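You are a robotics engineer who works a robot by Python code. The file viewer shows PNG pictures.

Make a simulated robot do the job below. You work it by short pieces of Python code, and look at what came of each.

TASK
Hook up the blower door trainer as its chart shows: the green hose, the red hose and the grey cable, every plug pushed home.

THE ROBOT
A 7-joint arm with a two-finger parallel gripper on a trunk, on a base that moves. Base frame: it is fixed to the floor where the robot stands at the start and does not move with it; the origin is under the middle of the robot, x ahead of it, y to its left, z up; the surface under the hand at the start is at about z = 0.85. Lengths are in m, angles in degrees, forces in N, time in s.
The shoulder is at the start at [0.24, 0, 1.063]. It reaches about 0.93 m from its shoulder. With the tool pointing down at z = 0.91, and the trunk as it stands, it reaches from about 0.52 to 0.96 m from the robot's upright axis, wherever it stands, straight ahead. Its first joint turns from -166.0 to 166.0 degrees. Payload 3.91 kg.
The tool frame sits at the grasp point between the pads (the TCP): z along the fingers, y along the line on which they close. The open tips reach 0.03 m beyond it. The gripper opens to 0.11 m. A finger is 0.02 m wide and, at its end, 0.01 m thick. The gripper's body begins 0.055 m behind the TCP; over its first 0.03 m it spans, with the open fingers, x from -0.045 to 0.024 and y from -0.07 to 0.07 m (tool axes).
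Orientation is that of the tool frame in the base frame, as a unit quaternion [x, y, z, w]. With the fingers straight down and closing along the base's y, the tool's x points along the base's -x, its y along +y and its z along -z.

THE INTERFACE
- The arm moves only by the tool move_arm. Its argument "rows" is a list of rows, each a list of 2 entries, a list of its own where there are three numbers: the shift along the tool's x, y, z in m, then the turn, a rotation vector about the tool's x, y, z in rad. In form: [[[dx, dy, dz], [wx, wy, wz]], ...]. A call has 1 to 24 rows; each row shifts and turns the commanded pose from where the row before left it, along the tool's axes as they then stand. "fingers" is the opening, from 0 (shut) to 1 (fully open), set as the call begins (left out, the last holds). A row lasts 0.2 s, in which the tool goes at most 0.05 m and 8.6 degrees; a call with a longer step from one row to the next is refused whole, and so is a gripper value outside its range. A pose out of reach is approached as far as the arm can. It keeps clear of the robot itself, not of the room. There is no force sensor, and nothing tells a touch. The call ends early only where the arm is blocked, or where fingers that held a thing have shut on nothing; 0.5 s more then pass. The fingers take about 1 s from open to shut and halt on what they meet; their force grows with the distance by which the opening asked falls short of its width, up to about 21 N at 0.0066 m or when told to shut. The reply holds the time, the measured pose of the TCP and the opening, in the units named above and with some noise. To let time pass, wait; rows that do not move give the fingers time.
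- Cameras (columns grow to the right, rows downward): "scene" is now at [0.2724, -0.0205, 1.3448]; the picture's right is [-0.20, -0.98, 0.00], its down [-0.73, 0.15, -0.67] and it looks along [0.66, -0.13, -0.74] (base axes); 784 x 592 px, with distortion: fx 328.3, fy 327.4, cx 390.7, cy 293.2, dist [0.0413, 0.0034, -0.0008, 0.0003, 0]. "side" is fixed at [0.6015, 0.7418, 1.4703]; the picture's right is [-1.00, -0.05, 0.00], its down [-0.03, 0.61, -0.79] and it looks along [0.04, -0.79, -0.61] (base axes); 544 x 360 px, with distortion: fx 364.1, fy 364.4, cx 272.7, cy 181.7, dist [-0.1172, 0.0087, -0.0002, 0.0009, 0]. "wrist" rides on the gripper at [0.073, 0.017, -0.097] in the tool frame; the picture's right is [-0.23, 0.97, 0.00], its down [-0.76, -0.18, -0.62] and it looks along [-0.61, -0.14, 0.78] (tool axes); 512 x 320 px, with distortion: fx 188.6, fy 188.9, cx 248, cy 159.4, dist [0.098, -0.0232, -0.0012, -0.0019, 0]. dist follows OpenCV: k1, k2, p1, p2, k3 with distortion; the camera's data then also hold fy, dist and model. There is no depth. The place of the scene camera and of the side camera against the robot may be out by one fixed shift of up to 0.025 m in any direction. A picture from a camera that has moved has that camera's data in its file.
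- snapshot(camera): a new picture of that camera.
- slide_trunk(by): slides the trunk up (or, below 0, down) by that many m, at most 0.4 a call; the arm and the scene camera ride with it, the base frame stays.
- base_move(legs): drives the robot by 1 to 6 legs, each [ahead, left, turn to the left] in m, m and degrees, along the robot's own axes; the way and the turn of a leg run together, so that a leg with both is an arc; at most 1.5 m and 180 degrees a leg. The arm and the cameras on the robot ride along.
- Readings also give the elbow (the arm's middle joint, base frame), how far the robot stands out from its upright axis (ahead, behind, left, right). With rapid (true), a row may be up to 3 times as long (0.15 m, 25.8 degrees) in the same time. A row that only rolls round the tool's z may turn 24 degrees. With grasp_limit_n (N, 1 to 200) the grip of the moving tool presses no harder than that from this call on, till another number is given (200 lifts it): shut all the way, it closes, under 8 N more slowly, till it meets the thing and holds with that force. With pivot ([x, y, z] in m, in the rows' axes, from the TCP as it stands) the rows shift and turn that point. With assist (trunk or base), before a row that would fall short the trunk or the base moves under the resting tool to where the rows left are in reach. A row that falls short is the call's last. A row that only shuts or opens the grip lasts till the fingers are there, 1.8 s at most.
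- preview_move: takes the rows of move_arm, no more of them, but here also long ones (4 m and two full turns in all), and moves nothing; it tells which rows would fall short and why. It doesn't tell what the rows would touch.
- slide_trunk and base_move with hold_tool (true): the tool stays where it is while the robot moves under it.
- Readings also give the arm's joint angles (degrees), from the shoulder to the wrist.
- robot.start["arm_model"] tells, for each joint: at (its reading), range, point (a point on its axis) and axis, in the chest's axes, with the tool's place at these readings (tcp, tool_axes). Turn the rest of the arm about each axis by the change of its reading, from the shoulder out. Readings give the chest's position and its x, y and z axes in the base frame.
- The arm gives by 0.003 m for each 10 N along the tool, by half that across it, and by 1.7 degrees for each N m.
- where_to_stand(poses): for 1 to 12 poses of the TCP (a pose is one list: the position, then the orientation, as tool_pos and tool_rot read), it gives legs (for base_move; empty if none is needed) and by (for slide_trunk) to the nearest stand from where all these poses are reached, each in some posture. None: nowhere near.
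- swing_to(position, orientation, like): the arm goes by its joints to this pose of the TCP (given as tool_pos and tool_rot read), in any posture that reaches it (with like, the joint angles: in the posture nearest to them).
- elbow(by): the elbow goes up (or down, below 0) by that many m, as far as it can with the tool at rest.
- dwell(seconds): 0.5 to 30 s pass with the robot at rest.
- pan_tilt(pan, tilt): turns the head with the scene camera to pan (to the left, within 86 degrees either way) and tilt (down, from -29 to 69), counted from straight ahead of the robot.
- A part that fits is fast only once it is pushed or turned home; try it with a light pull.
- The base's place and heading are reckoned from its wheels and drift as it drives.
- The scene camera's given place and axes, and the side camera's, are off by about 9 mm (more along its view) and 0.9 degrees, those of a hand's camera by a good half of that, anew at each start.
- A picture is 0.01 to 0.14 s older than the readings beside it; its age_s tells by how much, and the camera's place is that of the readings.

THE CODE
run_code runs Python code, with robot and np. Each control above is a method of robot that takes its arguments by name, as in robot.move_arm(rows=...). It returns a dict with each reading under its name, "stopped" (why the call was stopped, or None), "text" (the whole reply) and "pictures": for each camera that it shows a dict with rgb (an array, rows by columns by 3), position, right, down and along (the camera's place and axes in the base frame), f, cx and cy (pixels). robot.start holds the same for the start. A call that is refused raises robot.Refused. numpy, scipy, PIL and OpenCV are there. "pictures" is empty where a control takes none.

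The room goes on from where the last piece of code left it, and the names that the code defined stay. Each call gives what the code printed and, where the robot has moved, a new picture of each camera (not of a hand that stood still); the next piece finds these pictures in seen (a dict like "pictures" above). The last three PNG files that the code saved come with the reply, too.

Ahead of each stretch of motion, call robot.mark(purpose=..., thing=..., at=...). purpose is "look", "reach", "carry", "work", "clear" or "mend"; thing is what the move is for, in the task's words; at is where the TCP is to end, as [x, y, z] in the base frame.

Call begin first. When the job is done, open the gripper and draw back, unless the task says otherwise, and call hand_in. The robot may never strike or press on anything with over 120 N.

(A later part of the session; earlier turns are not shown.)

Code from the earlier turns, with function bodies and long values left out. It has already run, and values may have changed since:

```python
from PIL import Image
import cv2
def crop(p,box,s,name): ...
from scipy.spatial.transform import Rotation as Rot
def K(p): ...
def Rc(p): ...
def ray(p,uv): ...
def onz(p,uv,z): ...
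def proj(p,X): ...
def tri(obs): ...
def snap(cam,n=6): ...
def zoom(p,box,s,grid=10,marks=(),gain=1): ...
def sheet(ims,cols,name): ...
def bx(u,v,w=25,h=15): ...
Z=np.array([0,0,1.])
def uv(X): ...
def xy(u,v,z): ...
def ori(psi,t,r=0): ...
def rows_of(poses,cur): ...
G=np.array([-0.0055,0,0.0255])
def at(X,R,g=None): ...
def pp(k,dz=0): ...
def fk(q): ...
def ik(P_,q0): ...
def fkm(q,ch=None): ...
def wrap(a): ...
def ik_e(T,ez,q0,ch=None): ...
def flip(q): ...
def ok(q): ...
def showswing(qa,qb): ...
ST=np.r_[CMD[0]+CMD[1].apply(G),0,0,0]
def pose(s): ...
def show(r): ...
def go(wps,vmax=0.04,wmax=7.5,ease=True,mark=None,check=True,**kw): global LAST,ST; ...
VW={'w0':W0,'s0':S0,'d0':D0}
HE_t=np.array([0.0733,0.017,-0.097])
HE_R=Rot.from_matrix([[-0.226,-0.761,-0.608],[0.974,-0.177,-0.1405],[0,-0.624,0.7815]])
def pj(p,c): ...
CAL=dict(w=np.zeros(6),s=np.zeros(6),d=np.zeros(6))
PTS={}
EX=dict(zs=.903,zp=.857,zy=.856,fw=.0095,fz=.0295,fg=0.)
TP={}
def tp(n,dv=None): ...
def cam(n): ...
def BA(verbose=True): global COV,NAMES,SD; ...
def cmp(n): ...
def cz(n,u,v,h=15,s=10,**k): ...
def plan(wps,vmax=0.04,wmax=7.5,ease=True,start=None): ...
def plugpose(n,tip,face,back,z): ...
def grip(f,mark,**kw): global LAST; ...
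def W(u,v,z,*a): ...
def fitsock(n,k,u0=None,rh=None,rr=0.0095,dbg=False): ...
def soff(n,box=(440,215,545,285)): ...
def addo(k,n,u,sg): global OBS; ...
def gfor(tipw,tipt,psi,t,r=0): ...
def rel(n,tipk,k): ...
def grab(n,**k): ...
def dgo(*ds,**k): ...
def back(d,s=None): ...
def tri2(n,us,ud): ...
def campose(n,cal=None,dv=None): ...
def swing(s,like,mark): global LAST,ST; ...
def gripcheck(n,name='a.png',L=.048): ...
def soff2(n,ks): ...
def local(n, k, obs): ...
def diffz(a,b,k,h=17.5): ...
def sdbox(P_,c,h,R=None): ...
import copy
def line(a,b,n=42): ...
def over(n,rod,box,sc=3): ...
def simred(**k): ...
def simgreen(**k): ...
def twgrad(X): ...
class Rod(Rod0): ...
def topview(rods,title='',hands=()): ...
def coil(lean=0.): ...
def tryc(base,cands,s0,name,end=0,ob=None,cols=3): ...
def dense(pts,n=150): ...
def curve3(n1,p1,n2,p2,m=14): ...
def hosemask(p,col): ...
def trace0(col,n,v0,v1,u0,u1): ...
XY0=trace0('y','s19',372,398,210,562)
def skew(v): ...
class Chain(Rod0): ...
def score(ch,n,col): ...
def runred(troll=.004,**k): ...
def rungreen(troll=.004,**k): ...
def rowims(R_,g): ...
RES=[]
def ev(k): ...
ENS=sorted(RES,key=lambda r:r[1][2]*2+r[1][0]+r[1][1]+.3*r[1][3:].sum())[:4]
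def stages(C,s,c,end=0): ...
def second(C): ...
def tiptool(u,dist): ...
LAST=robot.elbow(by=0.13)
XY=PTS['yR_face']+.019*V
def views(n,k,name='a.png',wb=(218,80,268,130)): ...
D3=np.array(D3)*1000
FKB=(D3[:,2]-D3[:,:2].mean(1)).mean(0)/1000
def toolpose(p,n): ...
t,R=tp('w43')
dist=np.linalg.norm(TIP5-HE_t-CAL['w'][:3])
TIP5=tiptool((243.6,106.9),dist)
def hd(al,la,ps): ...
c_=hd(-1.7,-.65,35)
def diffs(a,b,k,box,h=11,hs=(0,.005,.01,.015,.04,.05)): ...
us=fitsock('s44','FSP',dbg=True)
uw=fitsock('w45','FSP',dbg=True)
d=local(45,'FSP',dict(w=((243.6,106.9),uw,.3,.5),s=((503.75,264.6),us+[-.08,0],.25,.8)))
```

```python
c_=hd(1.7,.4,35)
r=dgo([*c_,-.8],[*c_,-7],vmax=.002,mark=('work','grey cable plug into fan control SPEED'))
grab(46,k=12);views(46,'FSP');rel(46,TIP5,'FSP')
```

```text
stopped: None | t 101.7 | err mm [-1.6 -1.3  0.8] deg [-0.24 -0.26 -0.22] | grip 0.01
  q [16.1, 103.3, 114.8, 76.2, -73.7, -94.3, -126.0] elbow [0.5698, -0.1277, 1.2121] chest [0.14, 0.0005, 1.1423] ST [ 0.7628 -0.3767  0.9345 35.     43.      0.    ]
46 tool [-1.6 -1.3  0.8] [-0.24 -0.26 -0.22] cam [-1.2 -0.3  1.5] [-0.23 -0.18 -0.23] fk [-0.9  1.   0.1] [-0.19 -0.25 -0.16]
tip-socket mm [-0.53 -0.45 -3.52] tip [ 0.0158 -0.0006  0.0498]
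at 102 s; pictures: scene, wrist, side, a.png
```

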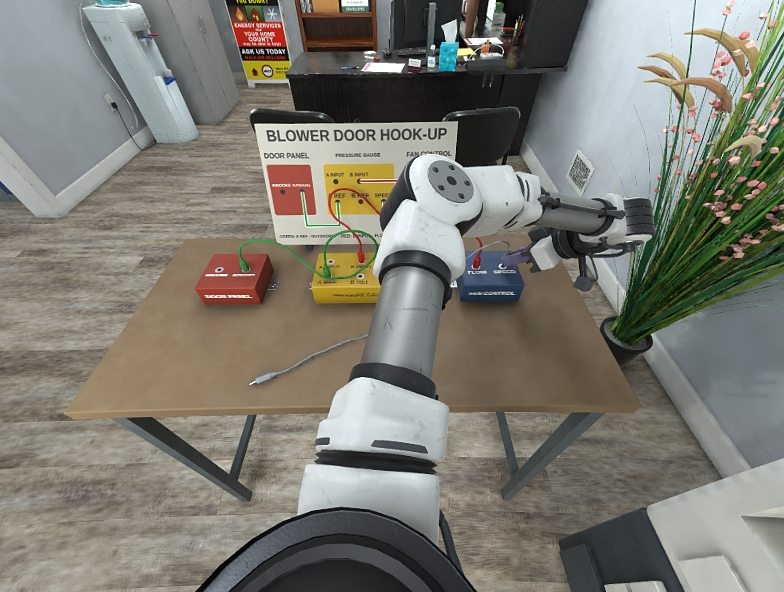

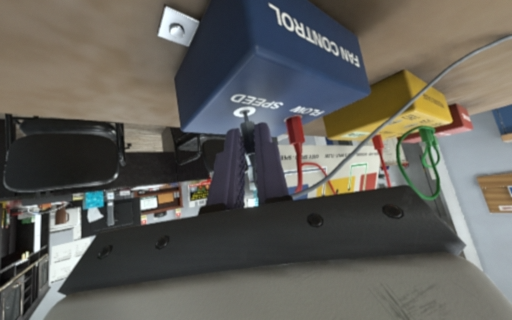

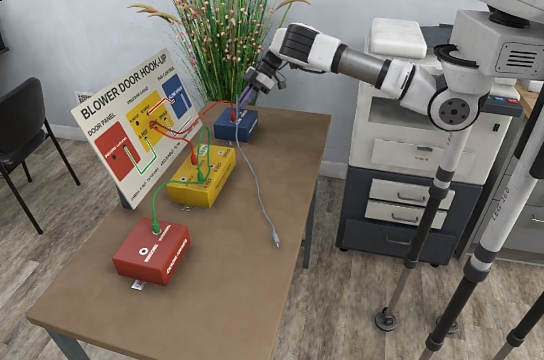

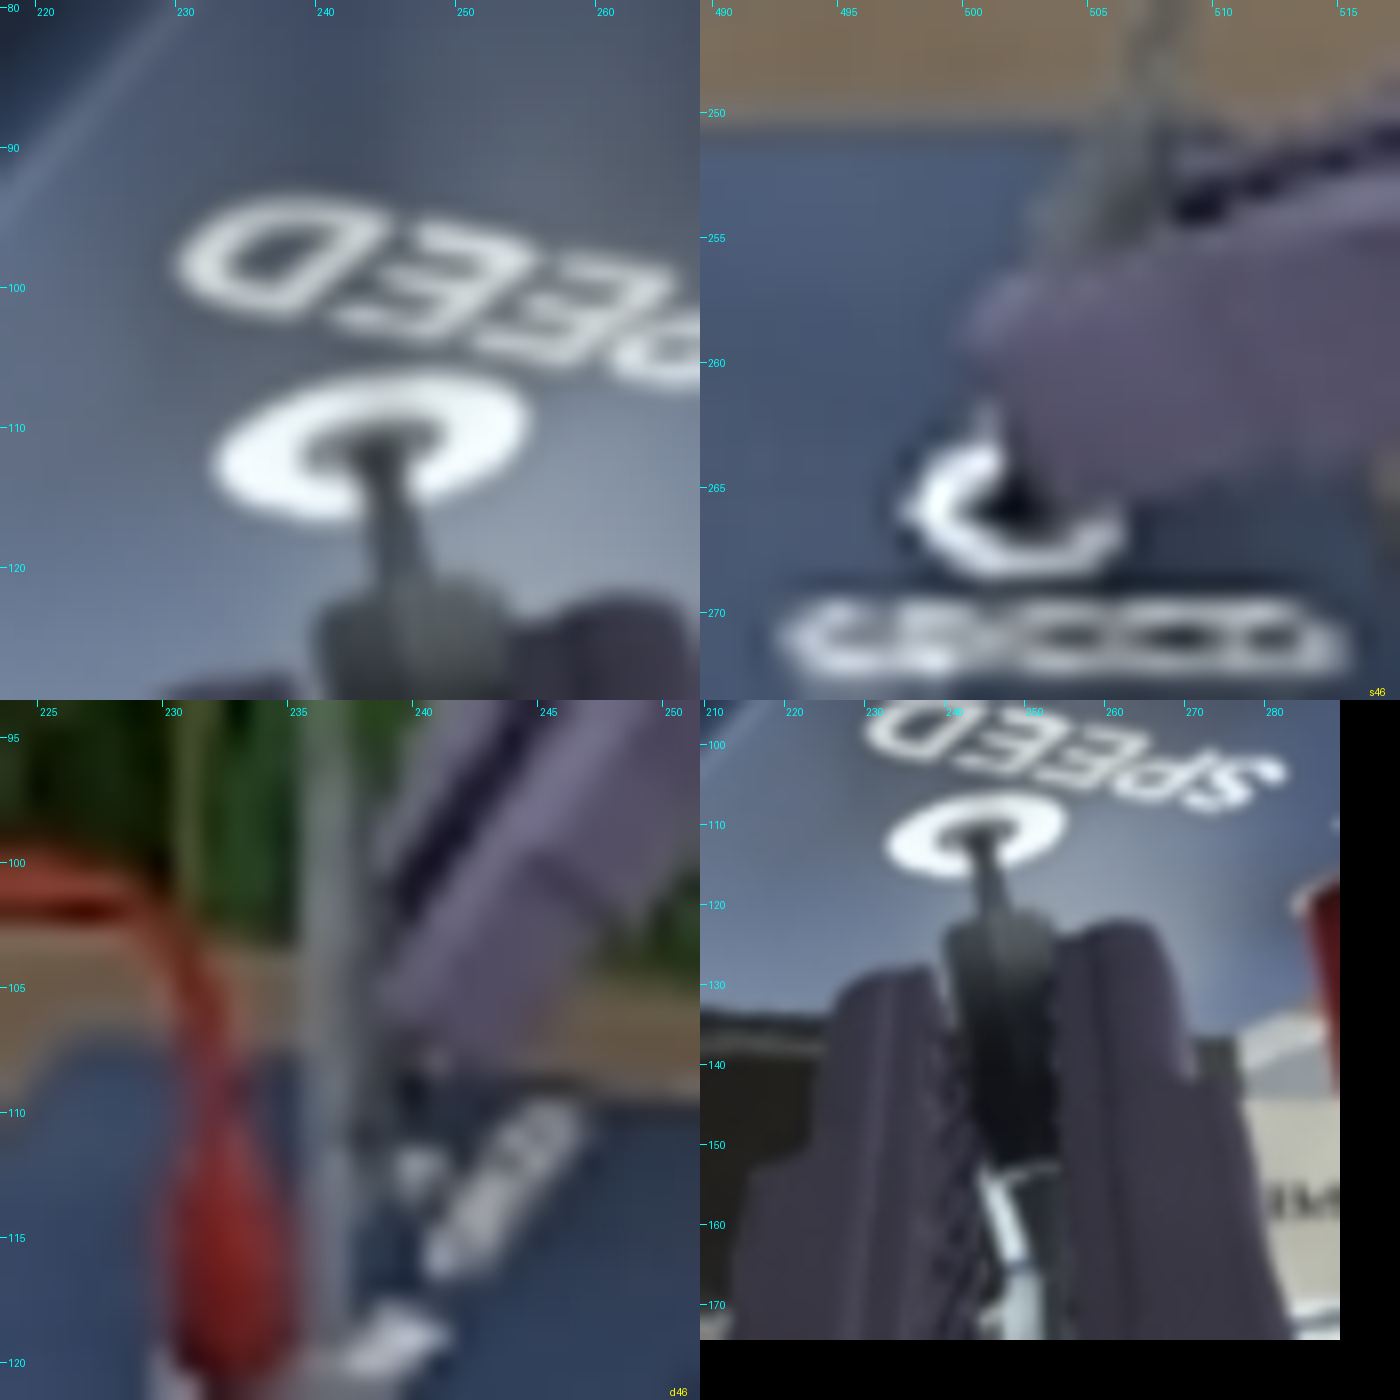

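```python
r=dgo([0,0,-15],vmax=.004,mark=('work','grey cable plug into fan control SPEED'))
grab(47);rel(47,TIP5,'FSP');sheet([zoom(VW['w%d'%i],(220,100,275,175),12,gain=1.4) for i in (46,47)],2,'b.png')
```

```text
stopped: None | t 103.0 | err mm [ 0.6 -1.   4.7] deg [-0.03 -0.57 -0.18] | grip 0.0099
  q [16.7, 102.0, 115.2, 75.3, -72.7, -94.3, -126.4] elbow [0.5693, -0.1349, 1.2036] chest [0.1388, 0.0003, 1.1422] ST [ 0.7628 -0.3767  0.9195 35.     43.      0.    ]
47 tool [ 0.6 -1.   4.7] [-0.03 -0.57 -0.18] cam [-1.4 -0.6  5.7] [ 0.16 -0.53 -0.04] fk [-1.6 -0.5  4.1] [ 0.12 -0.52  0.07]
tip-socket mm [ -0.03  -0.7  -14.05] tip [ 0.0158 -0.0006  0.0498]
at 103 s; pictures: scene, wrist, side, b.png
```

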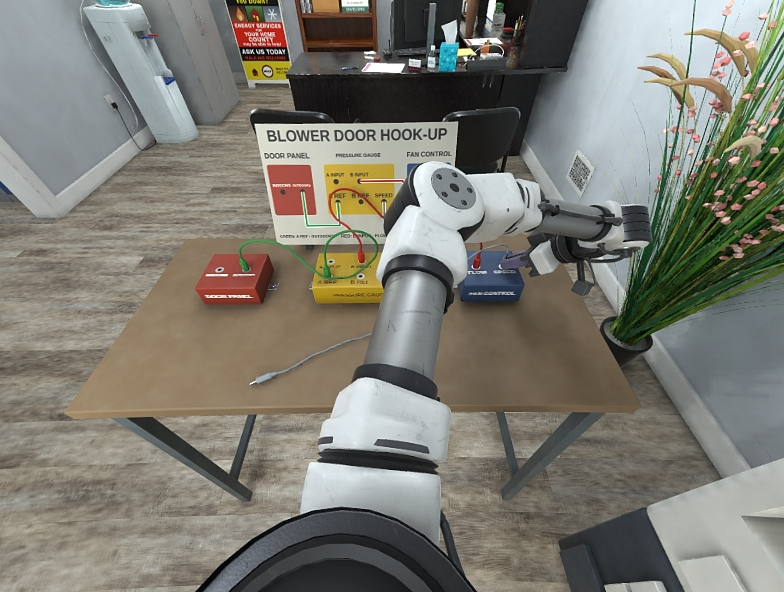

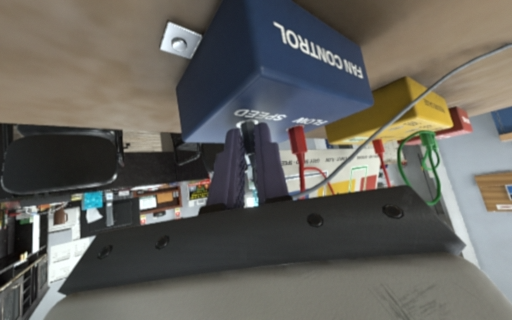

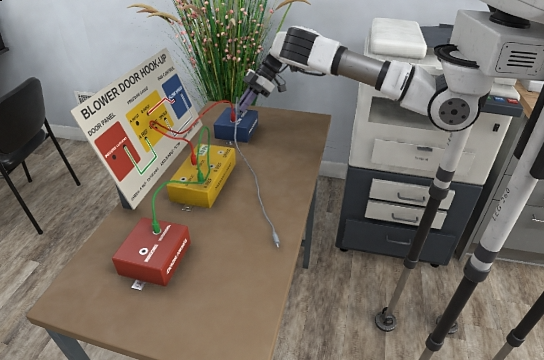

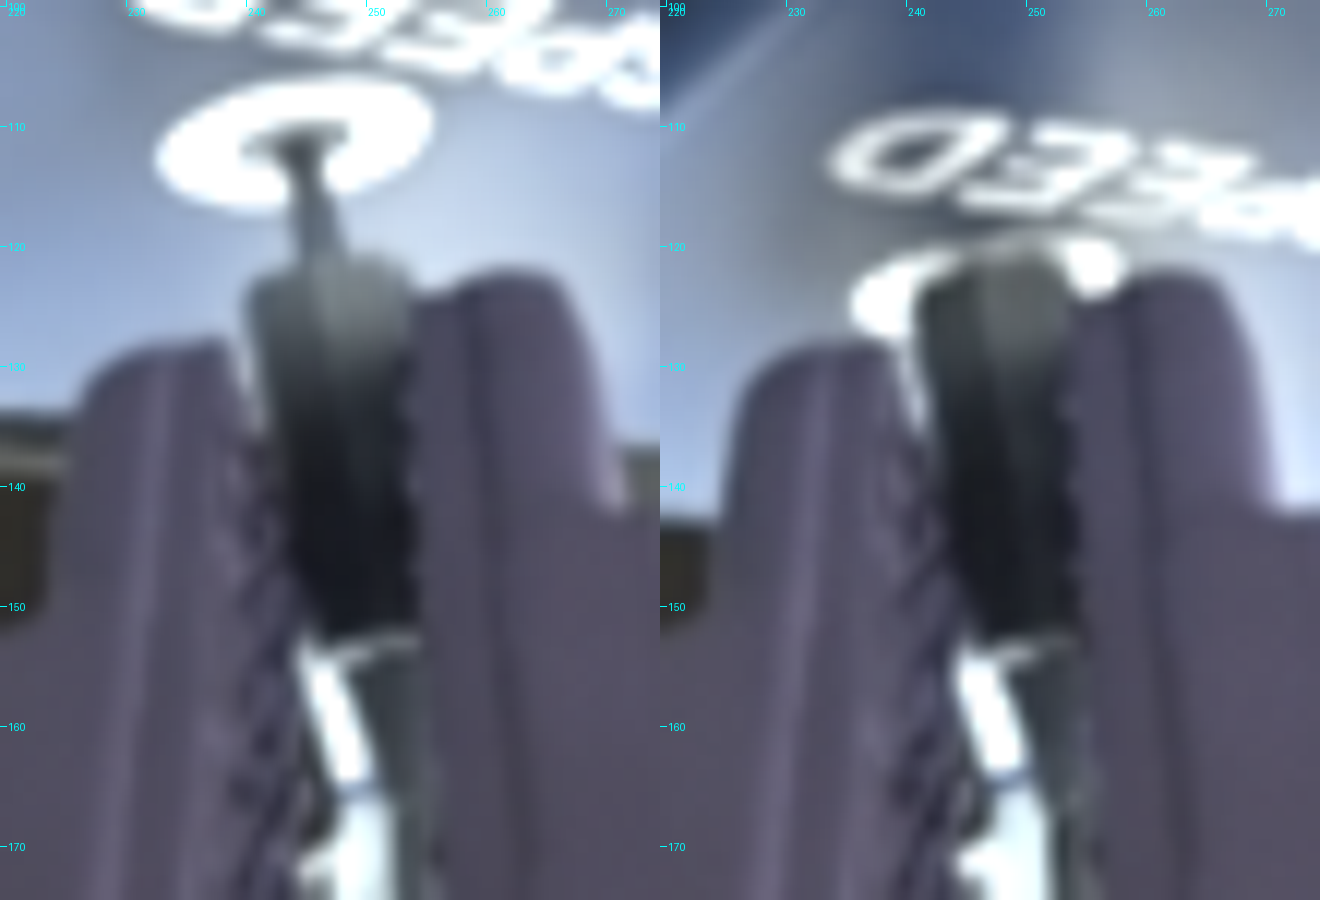

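```python
r=dgo([0,0,6.2],vmax=.004,mark=('work','light pull on grey plug in fan control SPEED'))
grab(48);rel(48,TIP5,'FSP');sheet([zoom(VW['w%d'%i],(220,100,275,175),12) for i in (47,48)],2,'b.png')
sheet([zoom(VW['s48'],(240,360,300,400),12),zoom(VW['d48'],(255,215,295,255),12)],2,'a.png')
```

```text
stopped: None | t 103.7 | err mm [ 0.9 -0.7 -1.3] deg [-0.08 -0.05 -0.15] | grip 0.0099
  q [16.2, 102.1, 114.8, 75.8, -72.9, -94.1, -126.2] elbow [0.572, -0.13, 1.204] chest [0.1399, -0.0004, 1.1422] ST [ 0.7628 -0.3767  0.9257 35.     43.      0.    ]
48 tool [ 0.9 -0.7 -1.3] [-0.08 -0.05 -0.15] cam [-1.4 -0.8 -0.5] [-0.33  0.15 -0.31] fk [-1.  -0.2 -1.4] [-0.2  -0.03 -0.14]
tip-socket mm [ -0.15  -0.92 -14.32] tip [ 0.0158 -0.0006  0.0498]
at 104 s; pictures: scene, wrist, side, b.png, a.png
```

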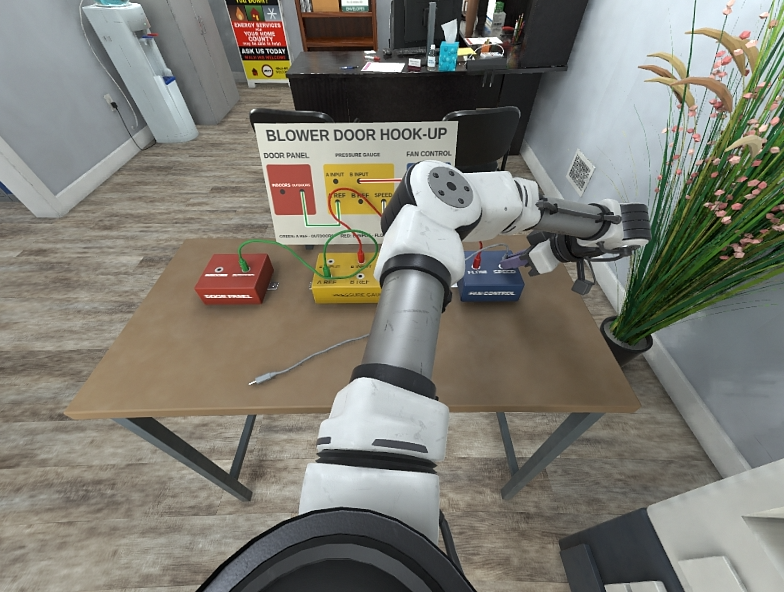

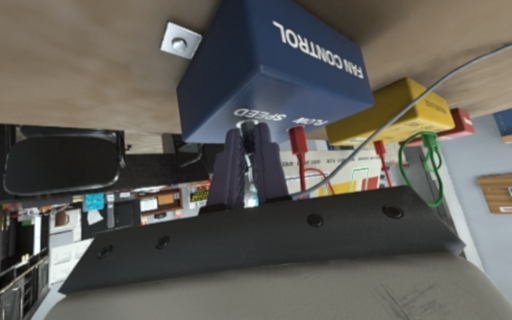

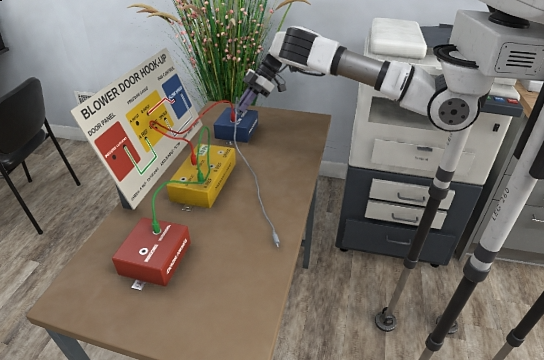

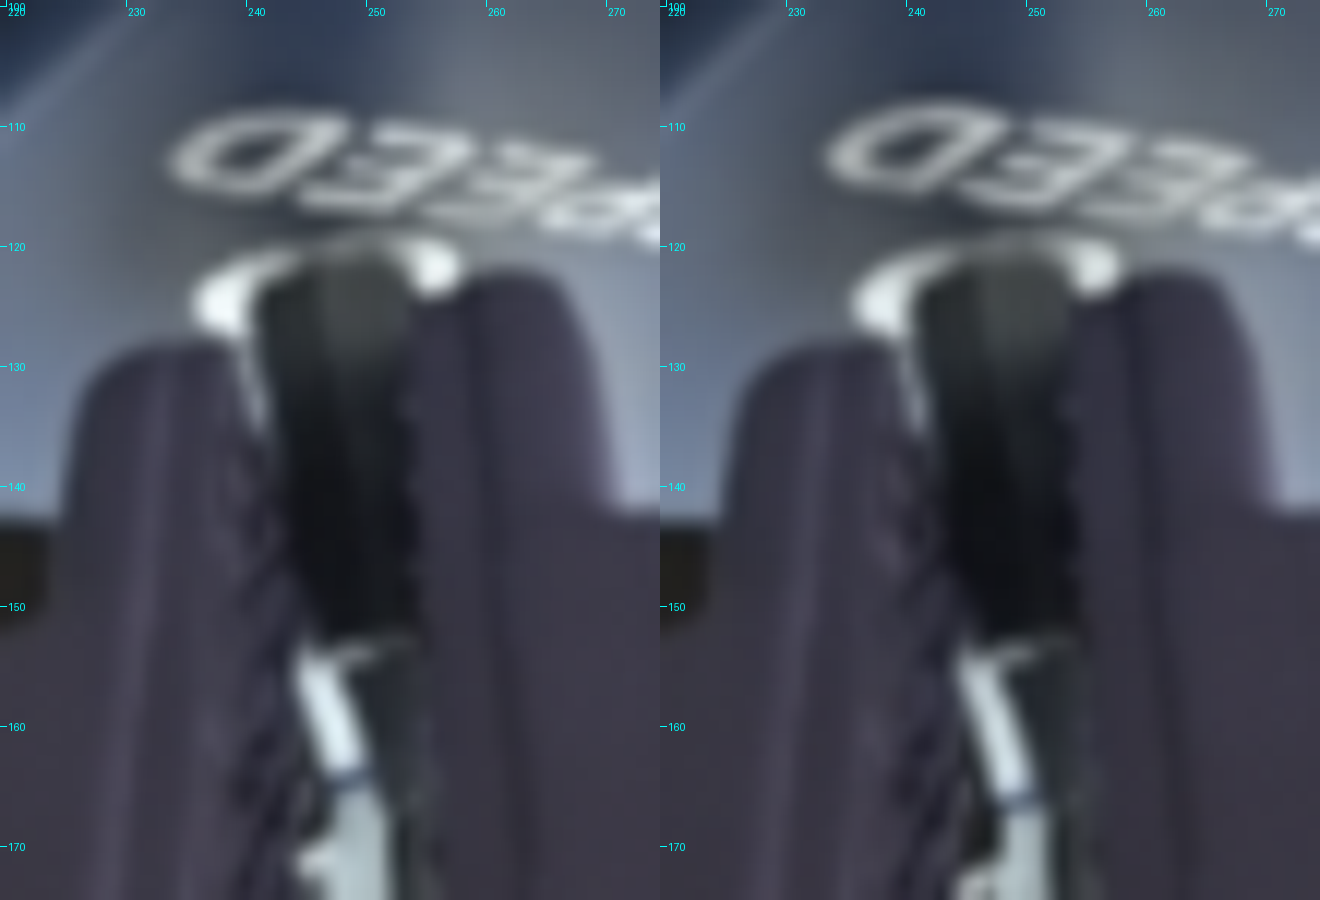

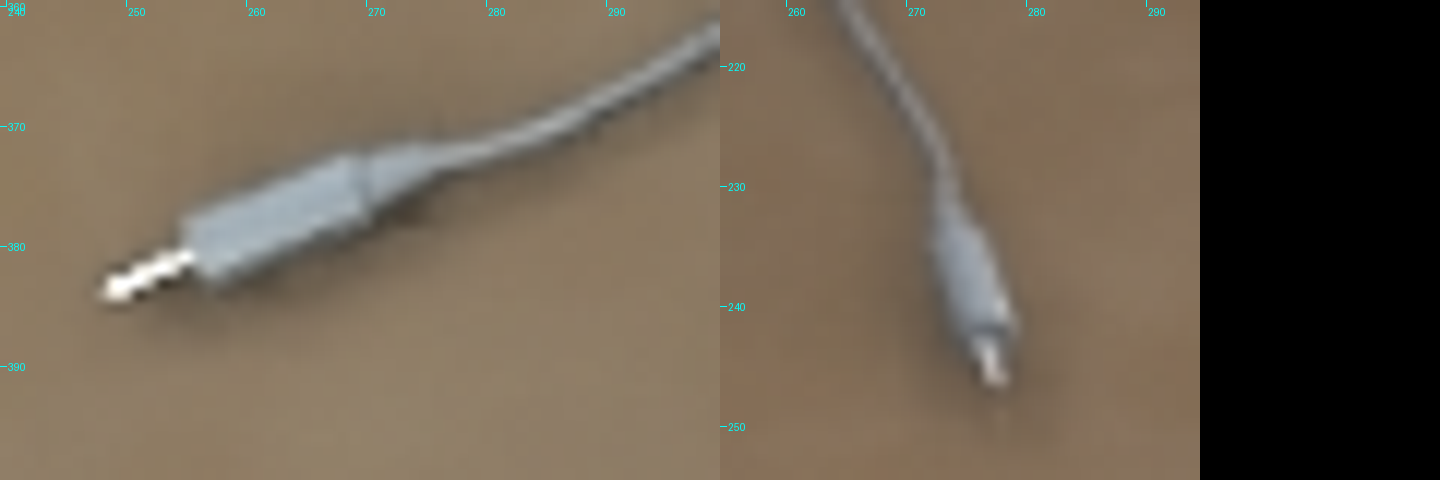

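```python
a,d,psi=plugpose('s48',(248,384),(255.8,380.8),(269.3,375),.8566);a2,d2,psi2=plugpose('d48',(277.6,246.5),(276.3,242.6),(274,234.3),.8566)
X=(a+a2)/2+.019*d;psi=(2*psi+psi2)/3;print(X,uv(X),psi)
ch=np.array(LAST['chest position'])
for h,t_ in ((0,-45),(0,-40),(.05,-42),(.1,-30)):
    print(h,t_,*[ik_e(pose(np.r_[X+h*Z,psi,t_,0]),ez,[-60,100,110,120,-65,-105,30],ch)[0].round() for ez in (1.2,1.25,1.3)])
wp=[[*back(.04)],W(.72,-.22,1.01,15,30),W(.62,.02,1.02,-35,0),[X[0],X[1]-.01,.96,psi+3,-32],[X[0],X[1],.90,psi,-43]]
Sx=plan(wp,.04);print(len(Sx));print(robot.preview_move(rows=rows_of([pose(s) for s in list(Sx[:23])+[np.r_[X,psi,-45,0]]],pose(ST)))['text'])
```

```text
tip [0.6083 0.1779 0.8566] face [0.612  0.1645 0.8566] back [0.619  0.1409 0.8566] psi -73.84085760833835 pin 0.0139 body 0.0246
tip [0.6115 0.1771 0.8566] face [0.6148 0.1654 0.8566] back [0.6211 0.1395 0.8566] psi -75.59481237453336 pin 0.0122 body 0.0267
[0.6187 0.1467 0.8566] [0.5816 0.257  0.8566] -74.42550919707003
0 -45 [ -51.  102.  117.  117.  -81. -105.   10.] [-46. 111. 125. 117. -87. -95.   9.] [-37. 120. 136. 117. -95. -82.   9.]
0 -40 [ -55.  102.  114.  118.  -80. -102.   12.] [-50. 110. 122. 118. -86. -92.  11.] [-42. 120. 132. 118. -93. -81.  11.]
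0.05 -42 [ -57.  101.  106.  120.  -82. -111.   14.] [ -54.  110.  113.  120.  -87. -102.   13.] [-49. 119. 121. 120. -93. -92.  13.]
0.1 -30 [ -67.   99.   93.  122.  -86. -111.   21.] [ -66.  108.   98.  122.  -91. -102.   21.] [-64. 117. 104. 122. -96. -93.  21.]
22
every row is in reach
at 104 s; pictures: scene, wrist, side
```

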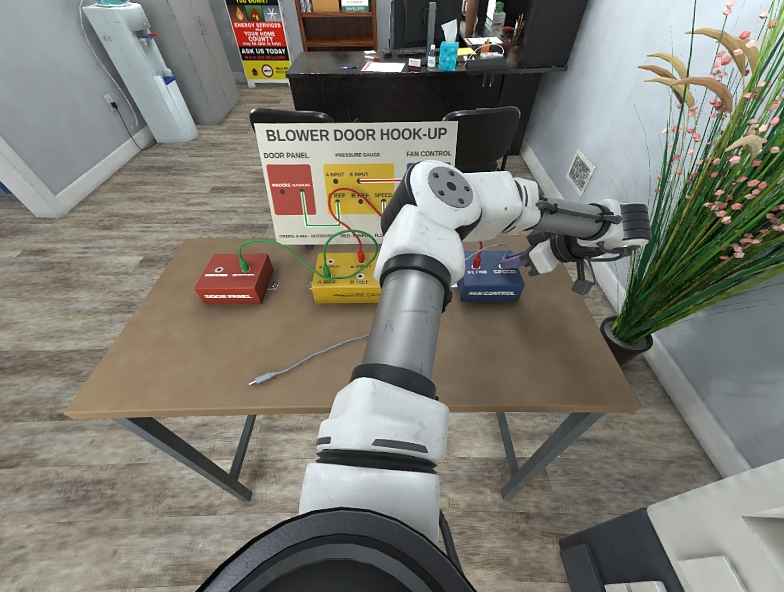

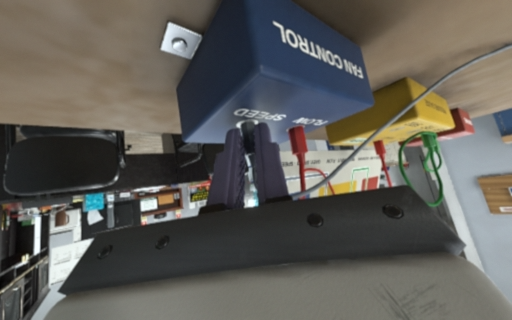

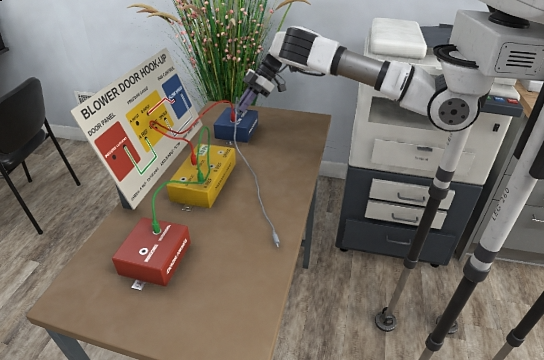

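```python
grip(0.25,('clear','grey cable plug in fan control SPEED'))
wp[0]=[*back(.05)]
r=go(wp,vmax=.04,mark=('reach','second grey cable plug'))
if r: grab(49);gripcheck(49,L=.033);zoom(VW['w49'],(230,110,290,180),12).save('b.png')
```

```text
stopped: None | t 104.5 | err mm [-0.6  0.2  1.3] deg [-0.19 -0.08 -0.19] | grip 0.027
  q [16.2, 102.2, 114.7, 75.8, -72.9, -94.1, -126.1] elbow [0.5752, -0.1293, 1.2031] chest [0.1396, -0.0001, 1.1425] ST [ 0.7628 -0.3767  0.9257 35.     43.      0.    ]
stopped: None | t 109.4 | err mm [0.1 1.1 0.1] deg [-0.04 -0.09 -0.06] | grip 0.027
  q [-53.9, 107.3, 112.4, 119.2, -85.4, -104.3, 12.8] elbow [0.468, 0.2613, 1.2354] chest [0.1405, 0.0007, 1.142] ST [  0.6187   0.1467   0.9    -74.4255 -43.       0.    ]
49 tool [0.1 1.1 0.1] [-0.04 -0.09 -0.06] cam [0.3 0.4 1.6] [ 0.17 -0.03 -0.23] fk [0.8 1.5 0.1] [-0.02 -0.11 -0.18]
at 109 s; pictures: scene, wrist, side, a.png, b.png
```

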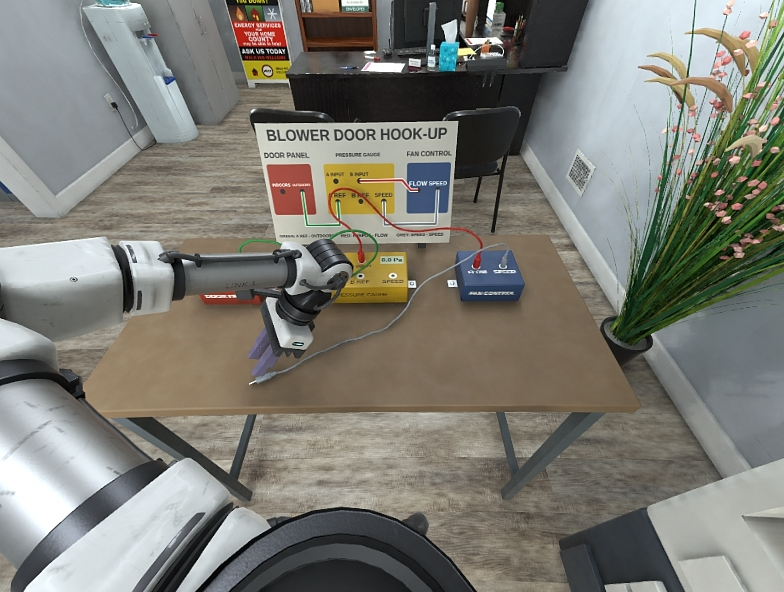

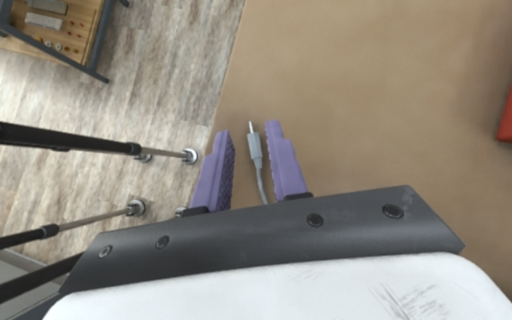

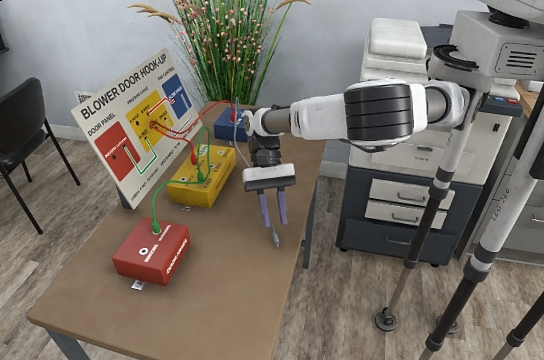

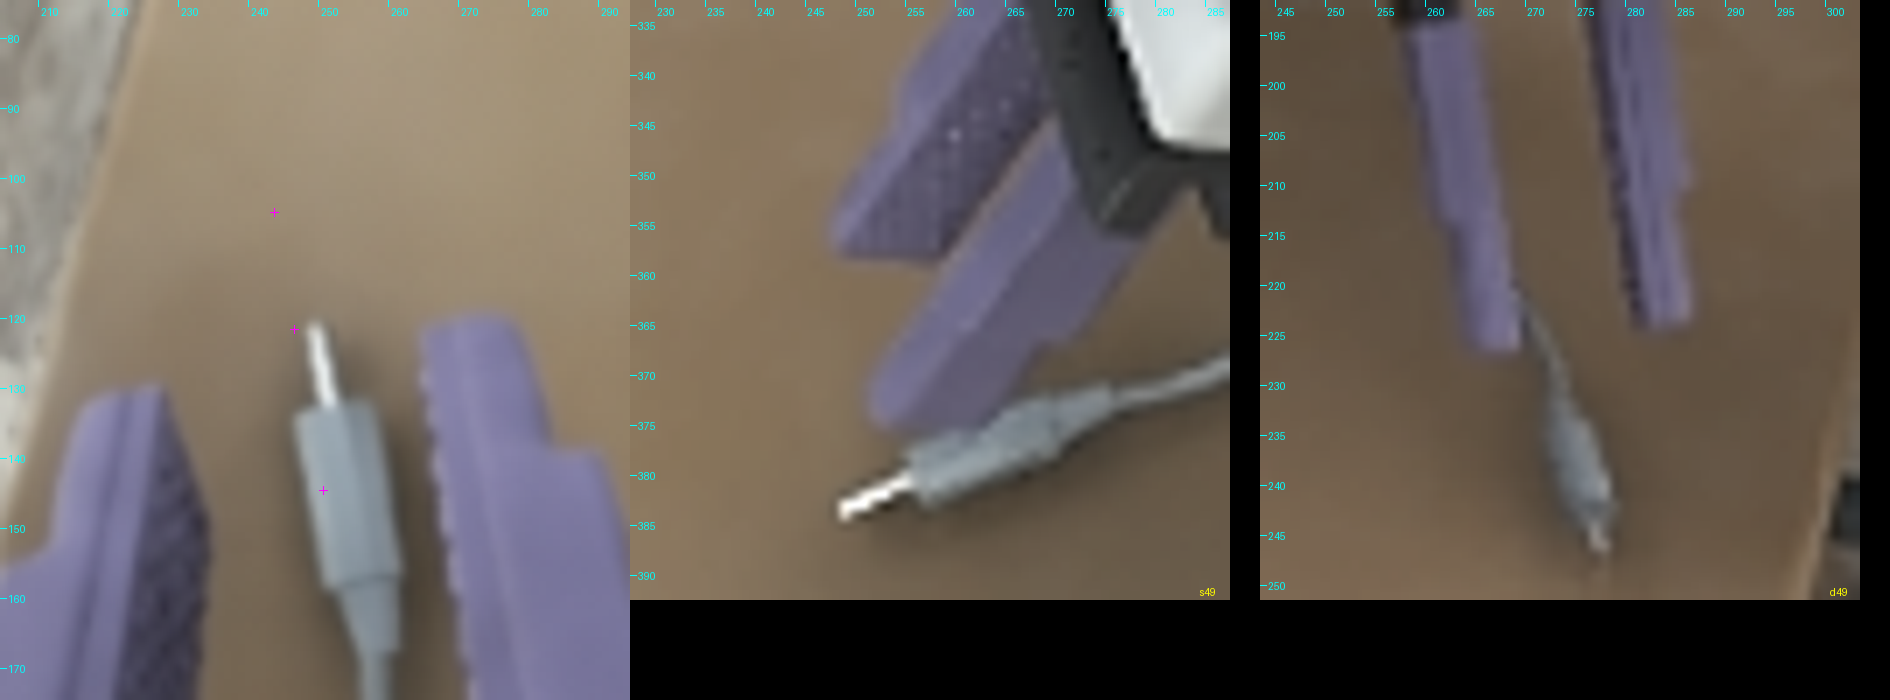

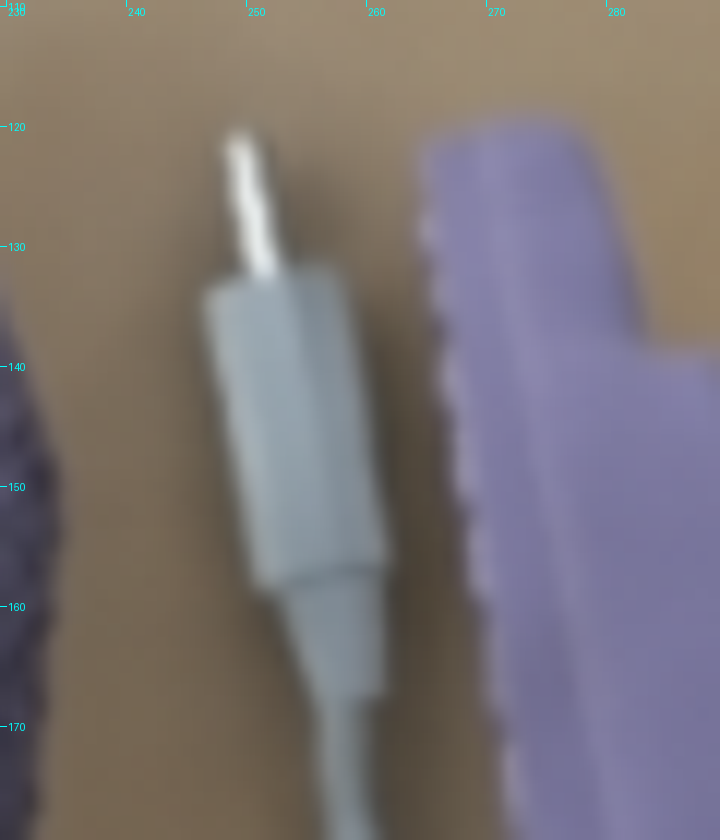

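```python
a,d,psi=plugpose('w49',(249.6,120.4),(252,132.6),(256.4,157.6),.8568);X=a+.019*d+[-.0003,-.0008,0]
r=go([[X[0],X[1],.875,psi,-45],[X[0],X[1],.8568,psi,-45]],vmax=.014,mark=('reach','second grey cable plug'))
grab(50,cams=('wrist',))
assert abs(LAST['tool_pos'][2]-pose(ST)[0][2])<.0025
grip(0,('reach','second grey cable plug'));grab(51);sheet([zoom(VW['w%d'%i],(220,90,275,175),12) for i in (50,51)],2,'b.png')
ims=[]
PA=[[[*ST[:2],.90,psi,-43],W(.66,.13,.98,-62,-5)],[W(.77,.035,.985,-40,36)],[W(.797,.018,.95,-22,45)]]
PB=[[[*ST[:2],.91,psi,-43],W(.68,.16,1.05,-60,10)],[W(.775,.03,1.05,-35,40)],[W(.797,.018,.95,-20,45)]]
for r_ in ENS[:2]+RES[:1]:
    k=dict(r_[2]);tr=k.pop('troll');k['Lg']*=.88
    s0=np.r_[XY,79.5,-45,0];C=Chain(XY0[::-1],s0,**k);C.troll=tr;C.obst=np.r_[coil(.1),np.linspace([.821,-.171,.906],[.821,-.171,.96],20),np.linspace([.821,-.171,.96],[.89,-.12,.99],20)]
    L,s=stages(C,s0,[[W(.56,-.262,.90,75,-42),W(.68,-.24,.98,52,5)],[W(.81,-.231,.97,35,45),W(.821,-.231,.925,35,45)]])
    s=second(C)
    for nm,P_ in (('A',PA),('B',PB)): L,_=stages(copy.deepcopy(C),s.copy(),P_,1);ims.append(topview(L,nm))
sheet([i.resize((480,608)) for i in ims],4,'e4.png')
```

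```text
tip [0.609  0.1782 0.8568] face [0.6126 0.1657 0.8568] back [0.6195 0.1404 0.8568] psi -74.49329252743652 pin 0.013 body 0.0262
stopped: None | t 110.8 | err mm [ 0.1  0.4 -1.4] deg [ 0.07  0.02 -0.02] | grip 0.0267
  q [-49.0, 105.4, 120.3, 117.0, -83.2, -100.7, 9.4] elbow [0.4937, 0.2468, 1.223] chest [0.1395, 0.0004, 1.1426] ST [  0.6174   0.1466   0.8568 -74.4933 -45.       0.    ]
50 tool [ 0.1  0.4 -1.4] [ 0.07  0.02 -0.02] cam [-0.5 -0.7 -0.6] [ 0.15  0.19 -0.11] fk [-1.2 -0.1 -1.5] [-0.05  0.06 -0.05]
stopped: None | t 111.5 | err mm [ 0.2  0.4 -1.4] deg [ 0.07  0.02 -0.02] | grip 0.0105
  q [-49.0, 105.4, 120.3, 117.0, -83.2, -100.7, 9.4] elbow [0.4937, 0.2468, 1.223] chest [0.1396, 0.0004, 1.1425] ST [  0.6174   0.1466   0.8568 -74.4933 -45.       0.    ]
51 tool [ 0.2  0.4 -1.4] [ 0.07  0.02 -0.02] cam [-0.5 -0.7 -0.6] [ 0.14  0.17 -0.11] fk [-1.1 -0.1 -1.6] [-0.05  0.06 -0.05]
at 112 s; pictures: scene, wrist, side, b.png, e4.png
```

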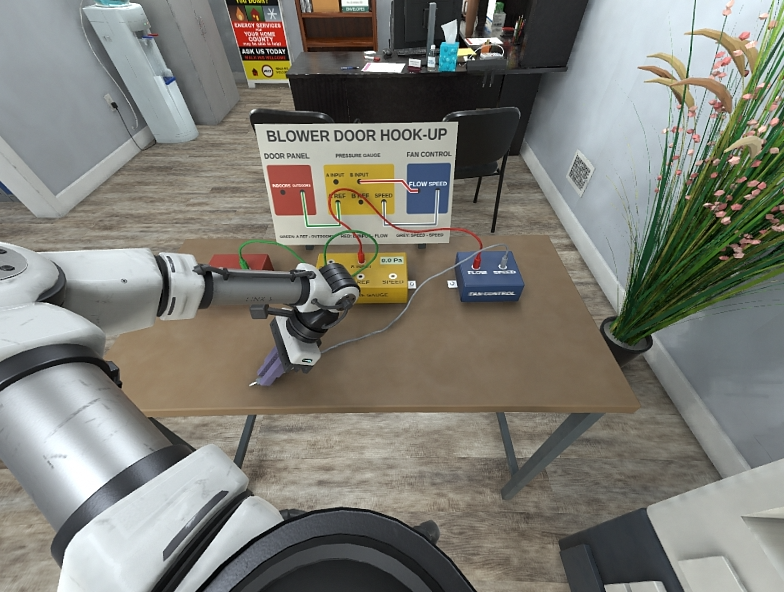

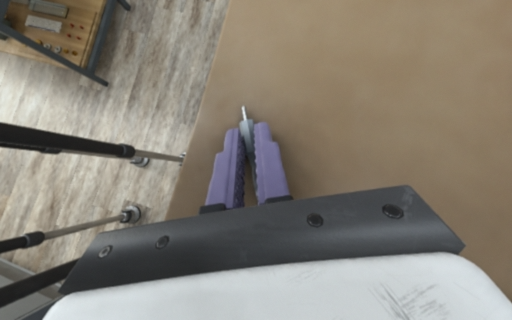

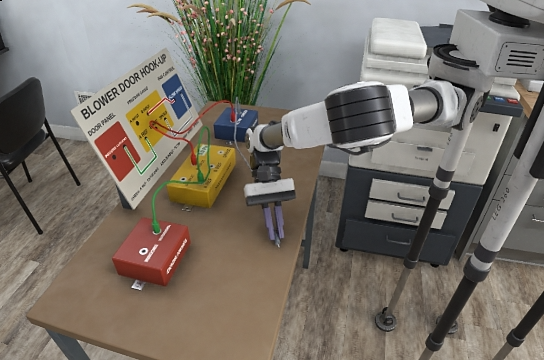

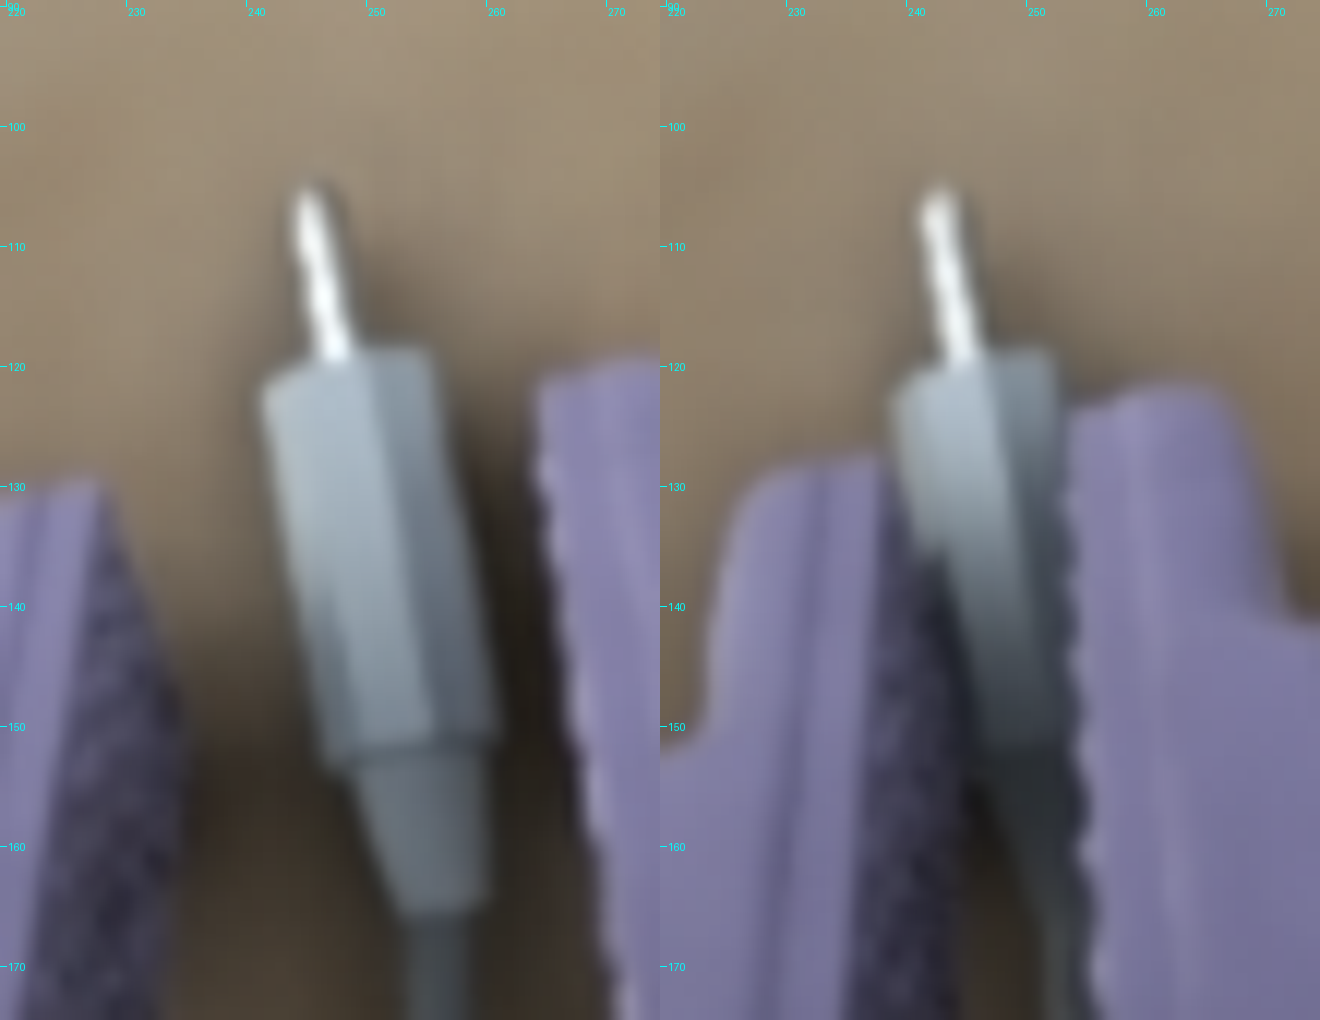

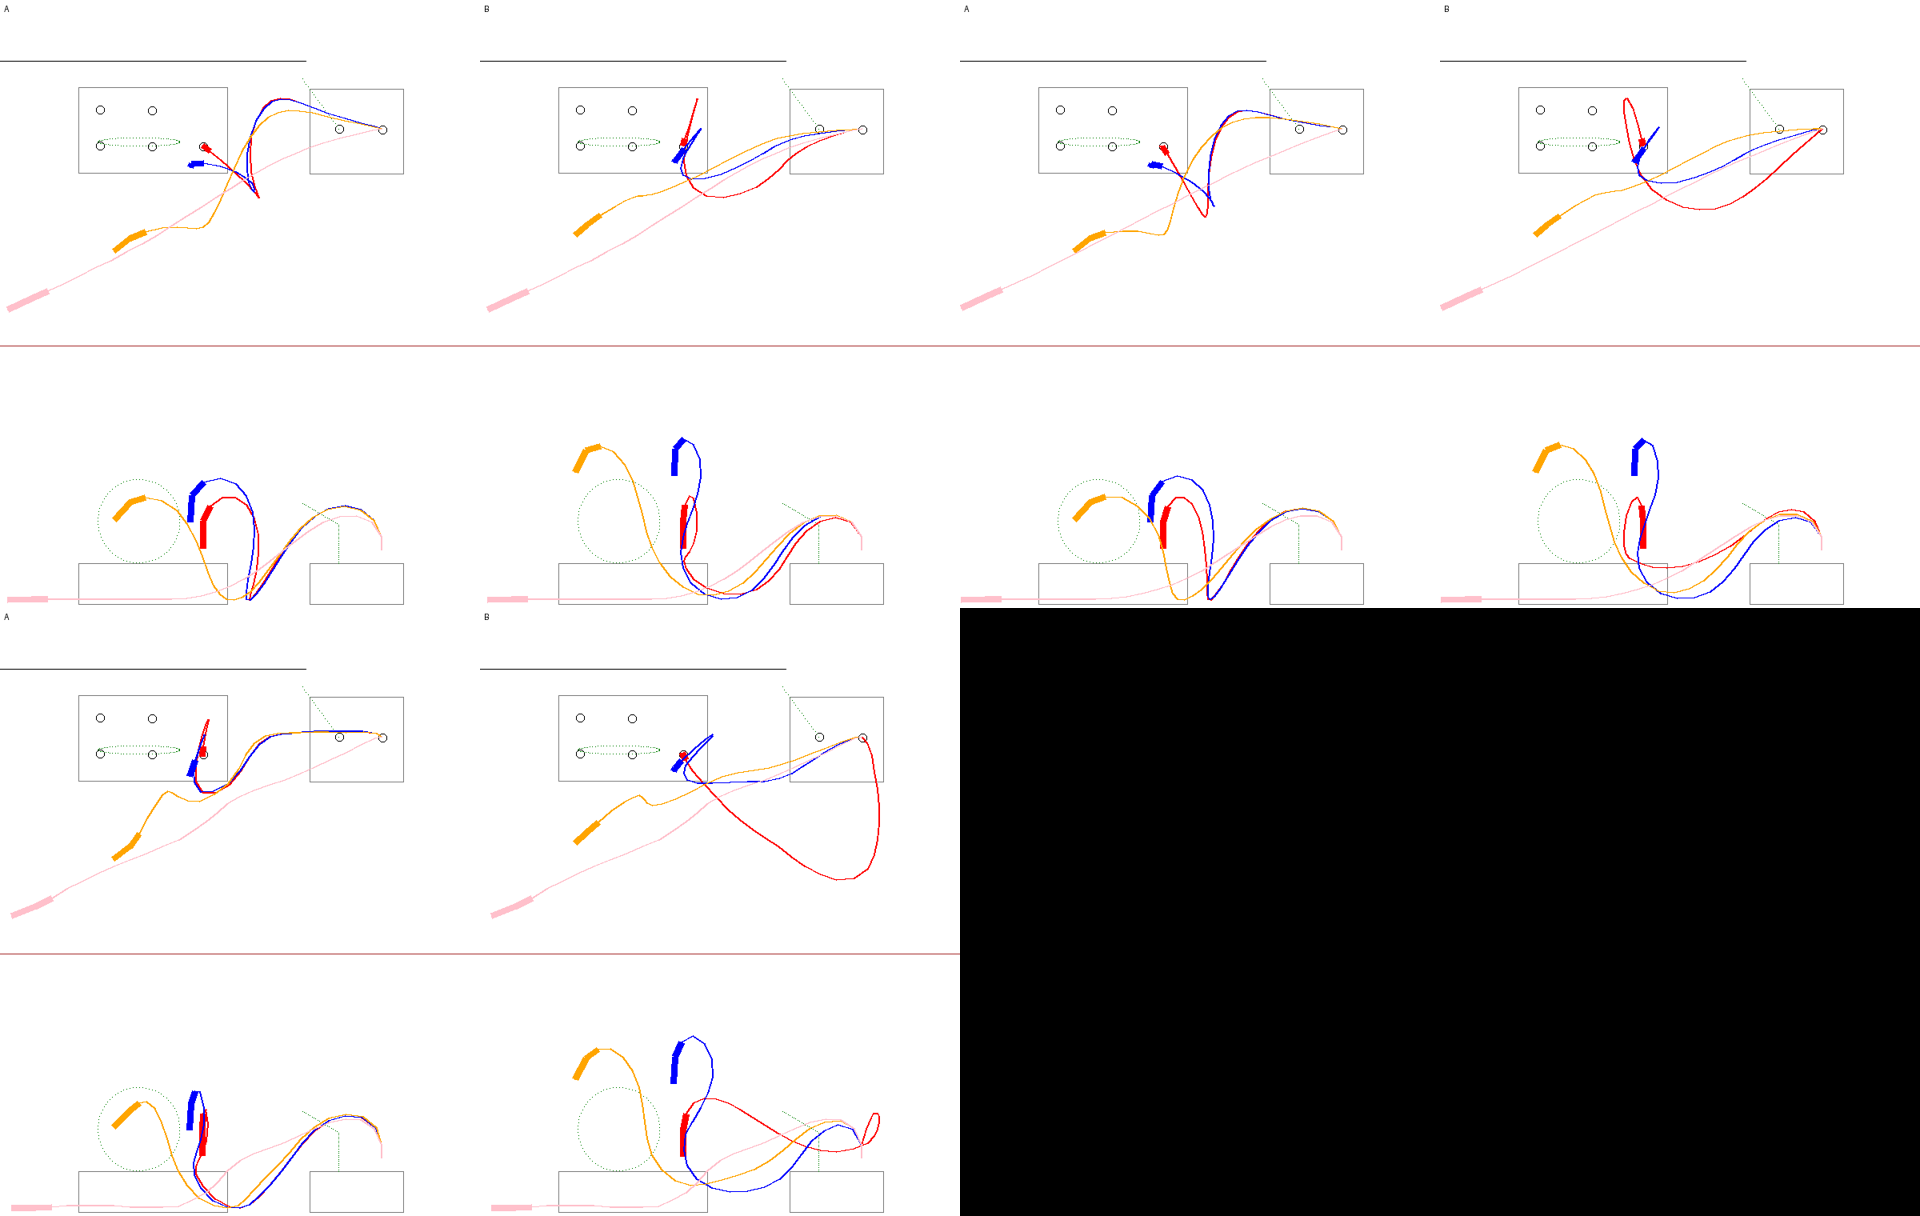

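```python
import inspect
for c,nm in (('scene','a.png'),('side','b.png'),('wrist','c.png')):
    p=robot.snapshot(camera=c)['pictures'][c]
    im=Image.fromarray(p['rgb'].astype(np.uint8))
    if c=='scene': im=im.crop((200,130,620,430)).resize((1260,900),Image.BICUBIC)
    else: im=im.resize((im.width*2,im.height*2),Image.BICUBIC)
    im.save(nm)
print(G)
print({k:uv(v).round(4) for k,v in PTS.items() if len(v)==3})
```

```text
[-0.0055  0.      0.0255]
{'AIN': array([0.847 , 0.1603, 0.9068]), 'AREF': array([0.7969, 0.1608, 0.9067]), 'BIN': array([0.8463, 0.0883, 0.9068]), 'BREF': array([0.7963, 0.0888, 0.9068]), 'FLOW': array([ 0.8202, -0.1714,  0.9067]), 'FSP': array([ 0.8195, -0.2313,  0.9067]), 'GSP': array([0.7957, 0.0168, 0.9067]), 'IND': array([0.825 , 0.408 , 0.9067]), 'OUT': array([0.8245, 0.3482, 0.9067]), 'gL_face': array([0.628 , 0.3318, 0.8587]), 'gL_tip': array([0.628 , 0.3584, 0.8586]), 'gR_face': array([ 0.6252, -0.3191,  0.8587]), 'gR_tip': array([ 0.6251, -0.348 ,  0.8587]), 'rL_face': array([0.7006, 0.4846, 0.8587]), 'rL_tip': array([0.7012, 0.5127, 0.8586]), 'rR_face': array([ 0.7003, -0.1647,  0.8587]), 'rR_tip': array([ 0.7001, -0.1944,  0.8586]), 'yL_face': array([0.5608, 0.3669, 0.8569]), 'yL_tip': array([0.5609, 0.3787, 0.8568]), 'yR_face': array([ 0.5549, -0.2825,  0.8569]), 'yR_tip': array([ 0.5548, -0.2961,  0.8568]), 'cBL': array([1.0147, 0.5847, 0.8501]), 'cBR': array([ 1.008 , -0.4106,  0.8508]), 'cFR': array([ 0.5191, -0.4087,  0.8477]), 'tab1': array([ 0.8324, -0.2886,  0.8525]), 'tab2': array([ 0.8078, -0.2882,  0.8521]), '@face1': array([0.0092, 0.0019, 0.0368]), '@tip1': array([0.0286, 0.005 , 0.0595]), 'gR_face2': array([ 0.6245, -0.3185,  0.8586]), 'gR_tip2': array([ 0.6214, -0.3472,  0.8587]), '@tip2': array([0.0284, 0.0055, 0.0604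]), 'gL_tip2': array([0.607 , 0.4019, 0.8587]), '@tip3': array([0.028 , 0.0045, 0.06  ]), '@tip4': array([0.0273, 0.0053, 0.0591]), 'rR_tip2': array([ 0.7336, -0.2016,  0.8586])}
at 112 s; pictures: a.png, b.png, c.png
```

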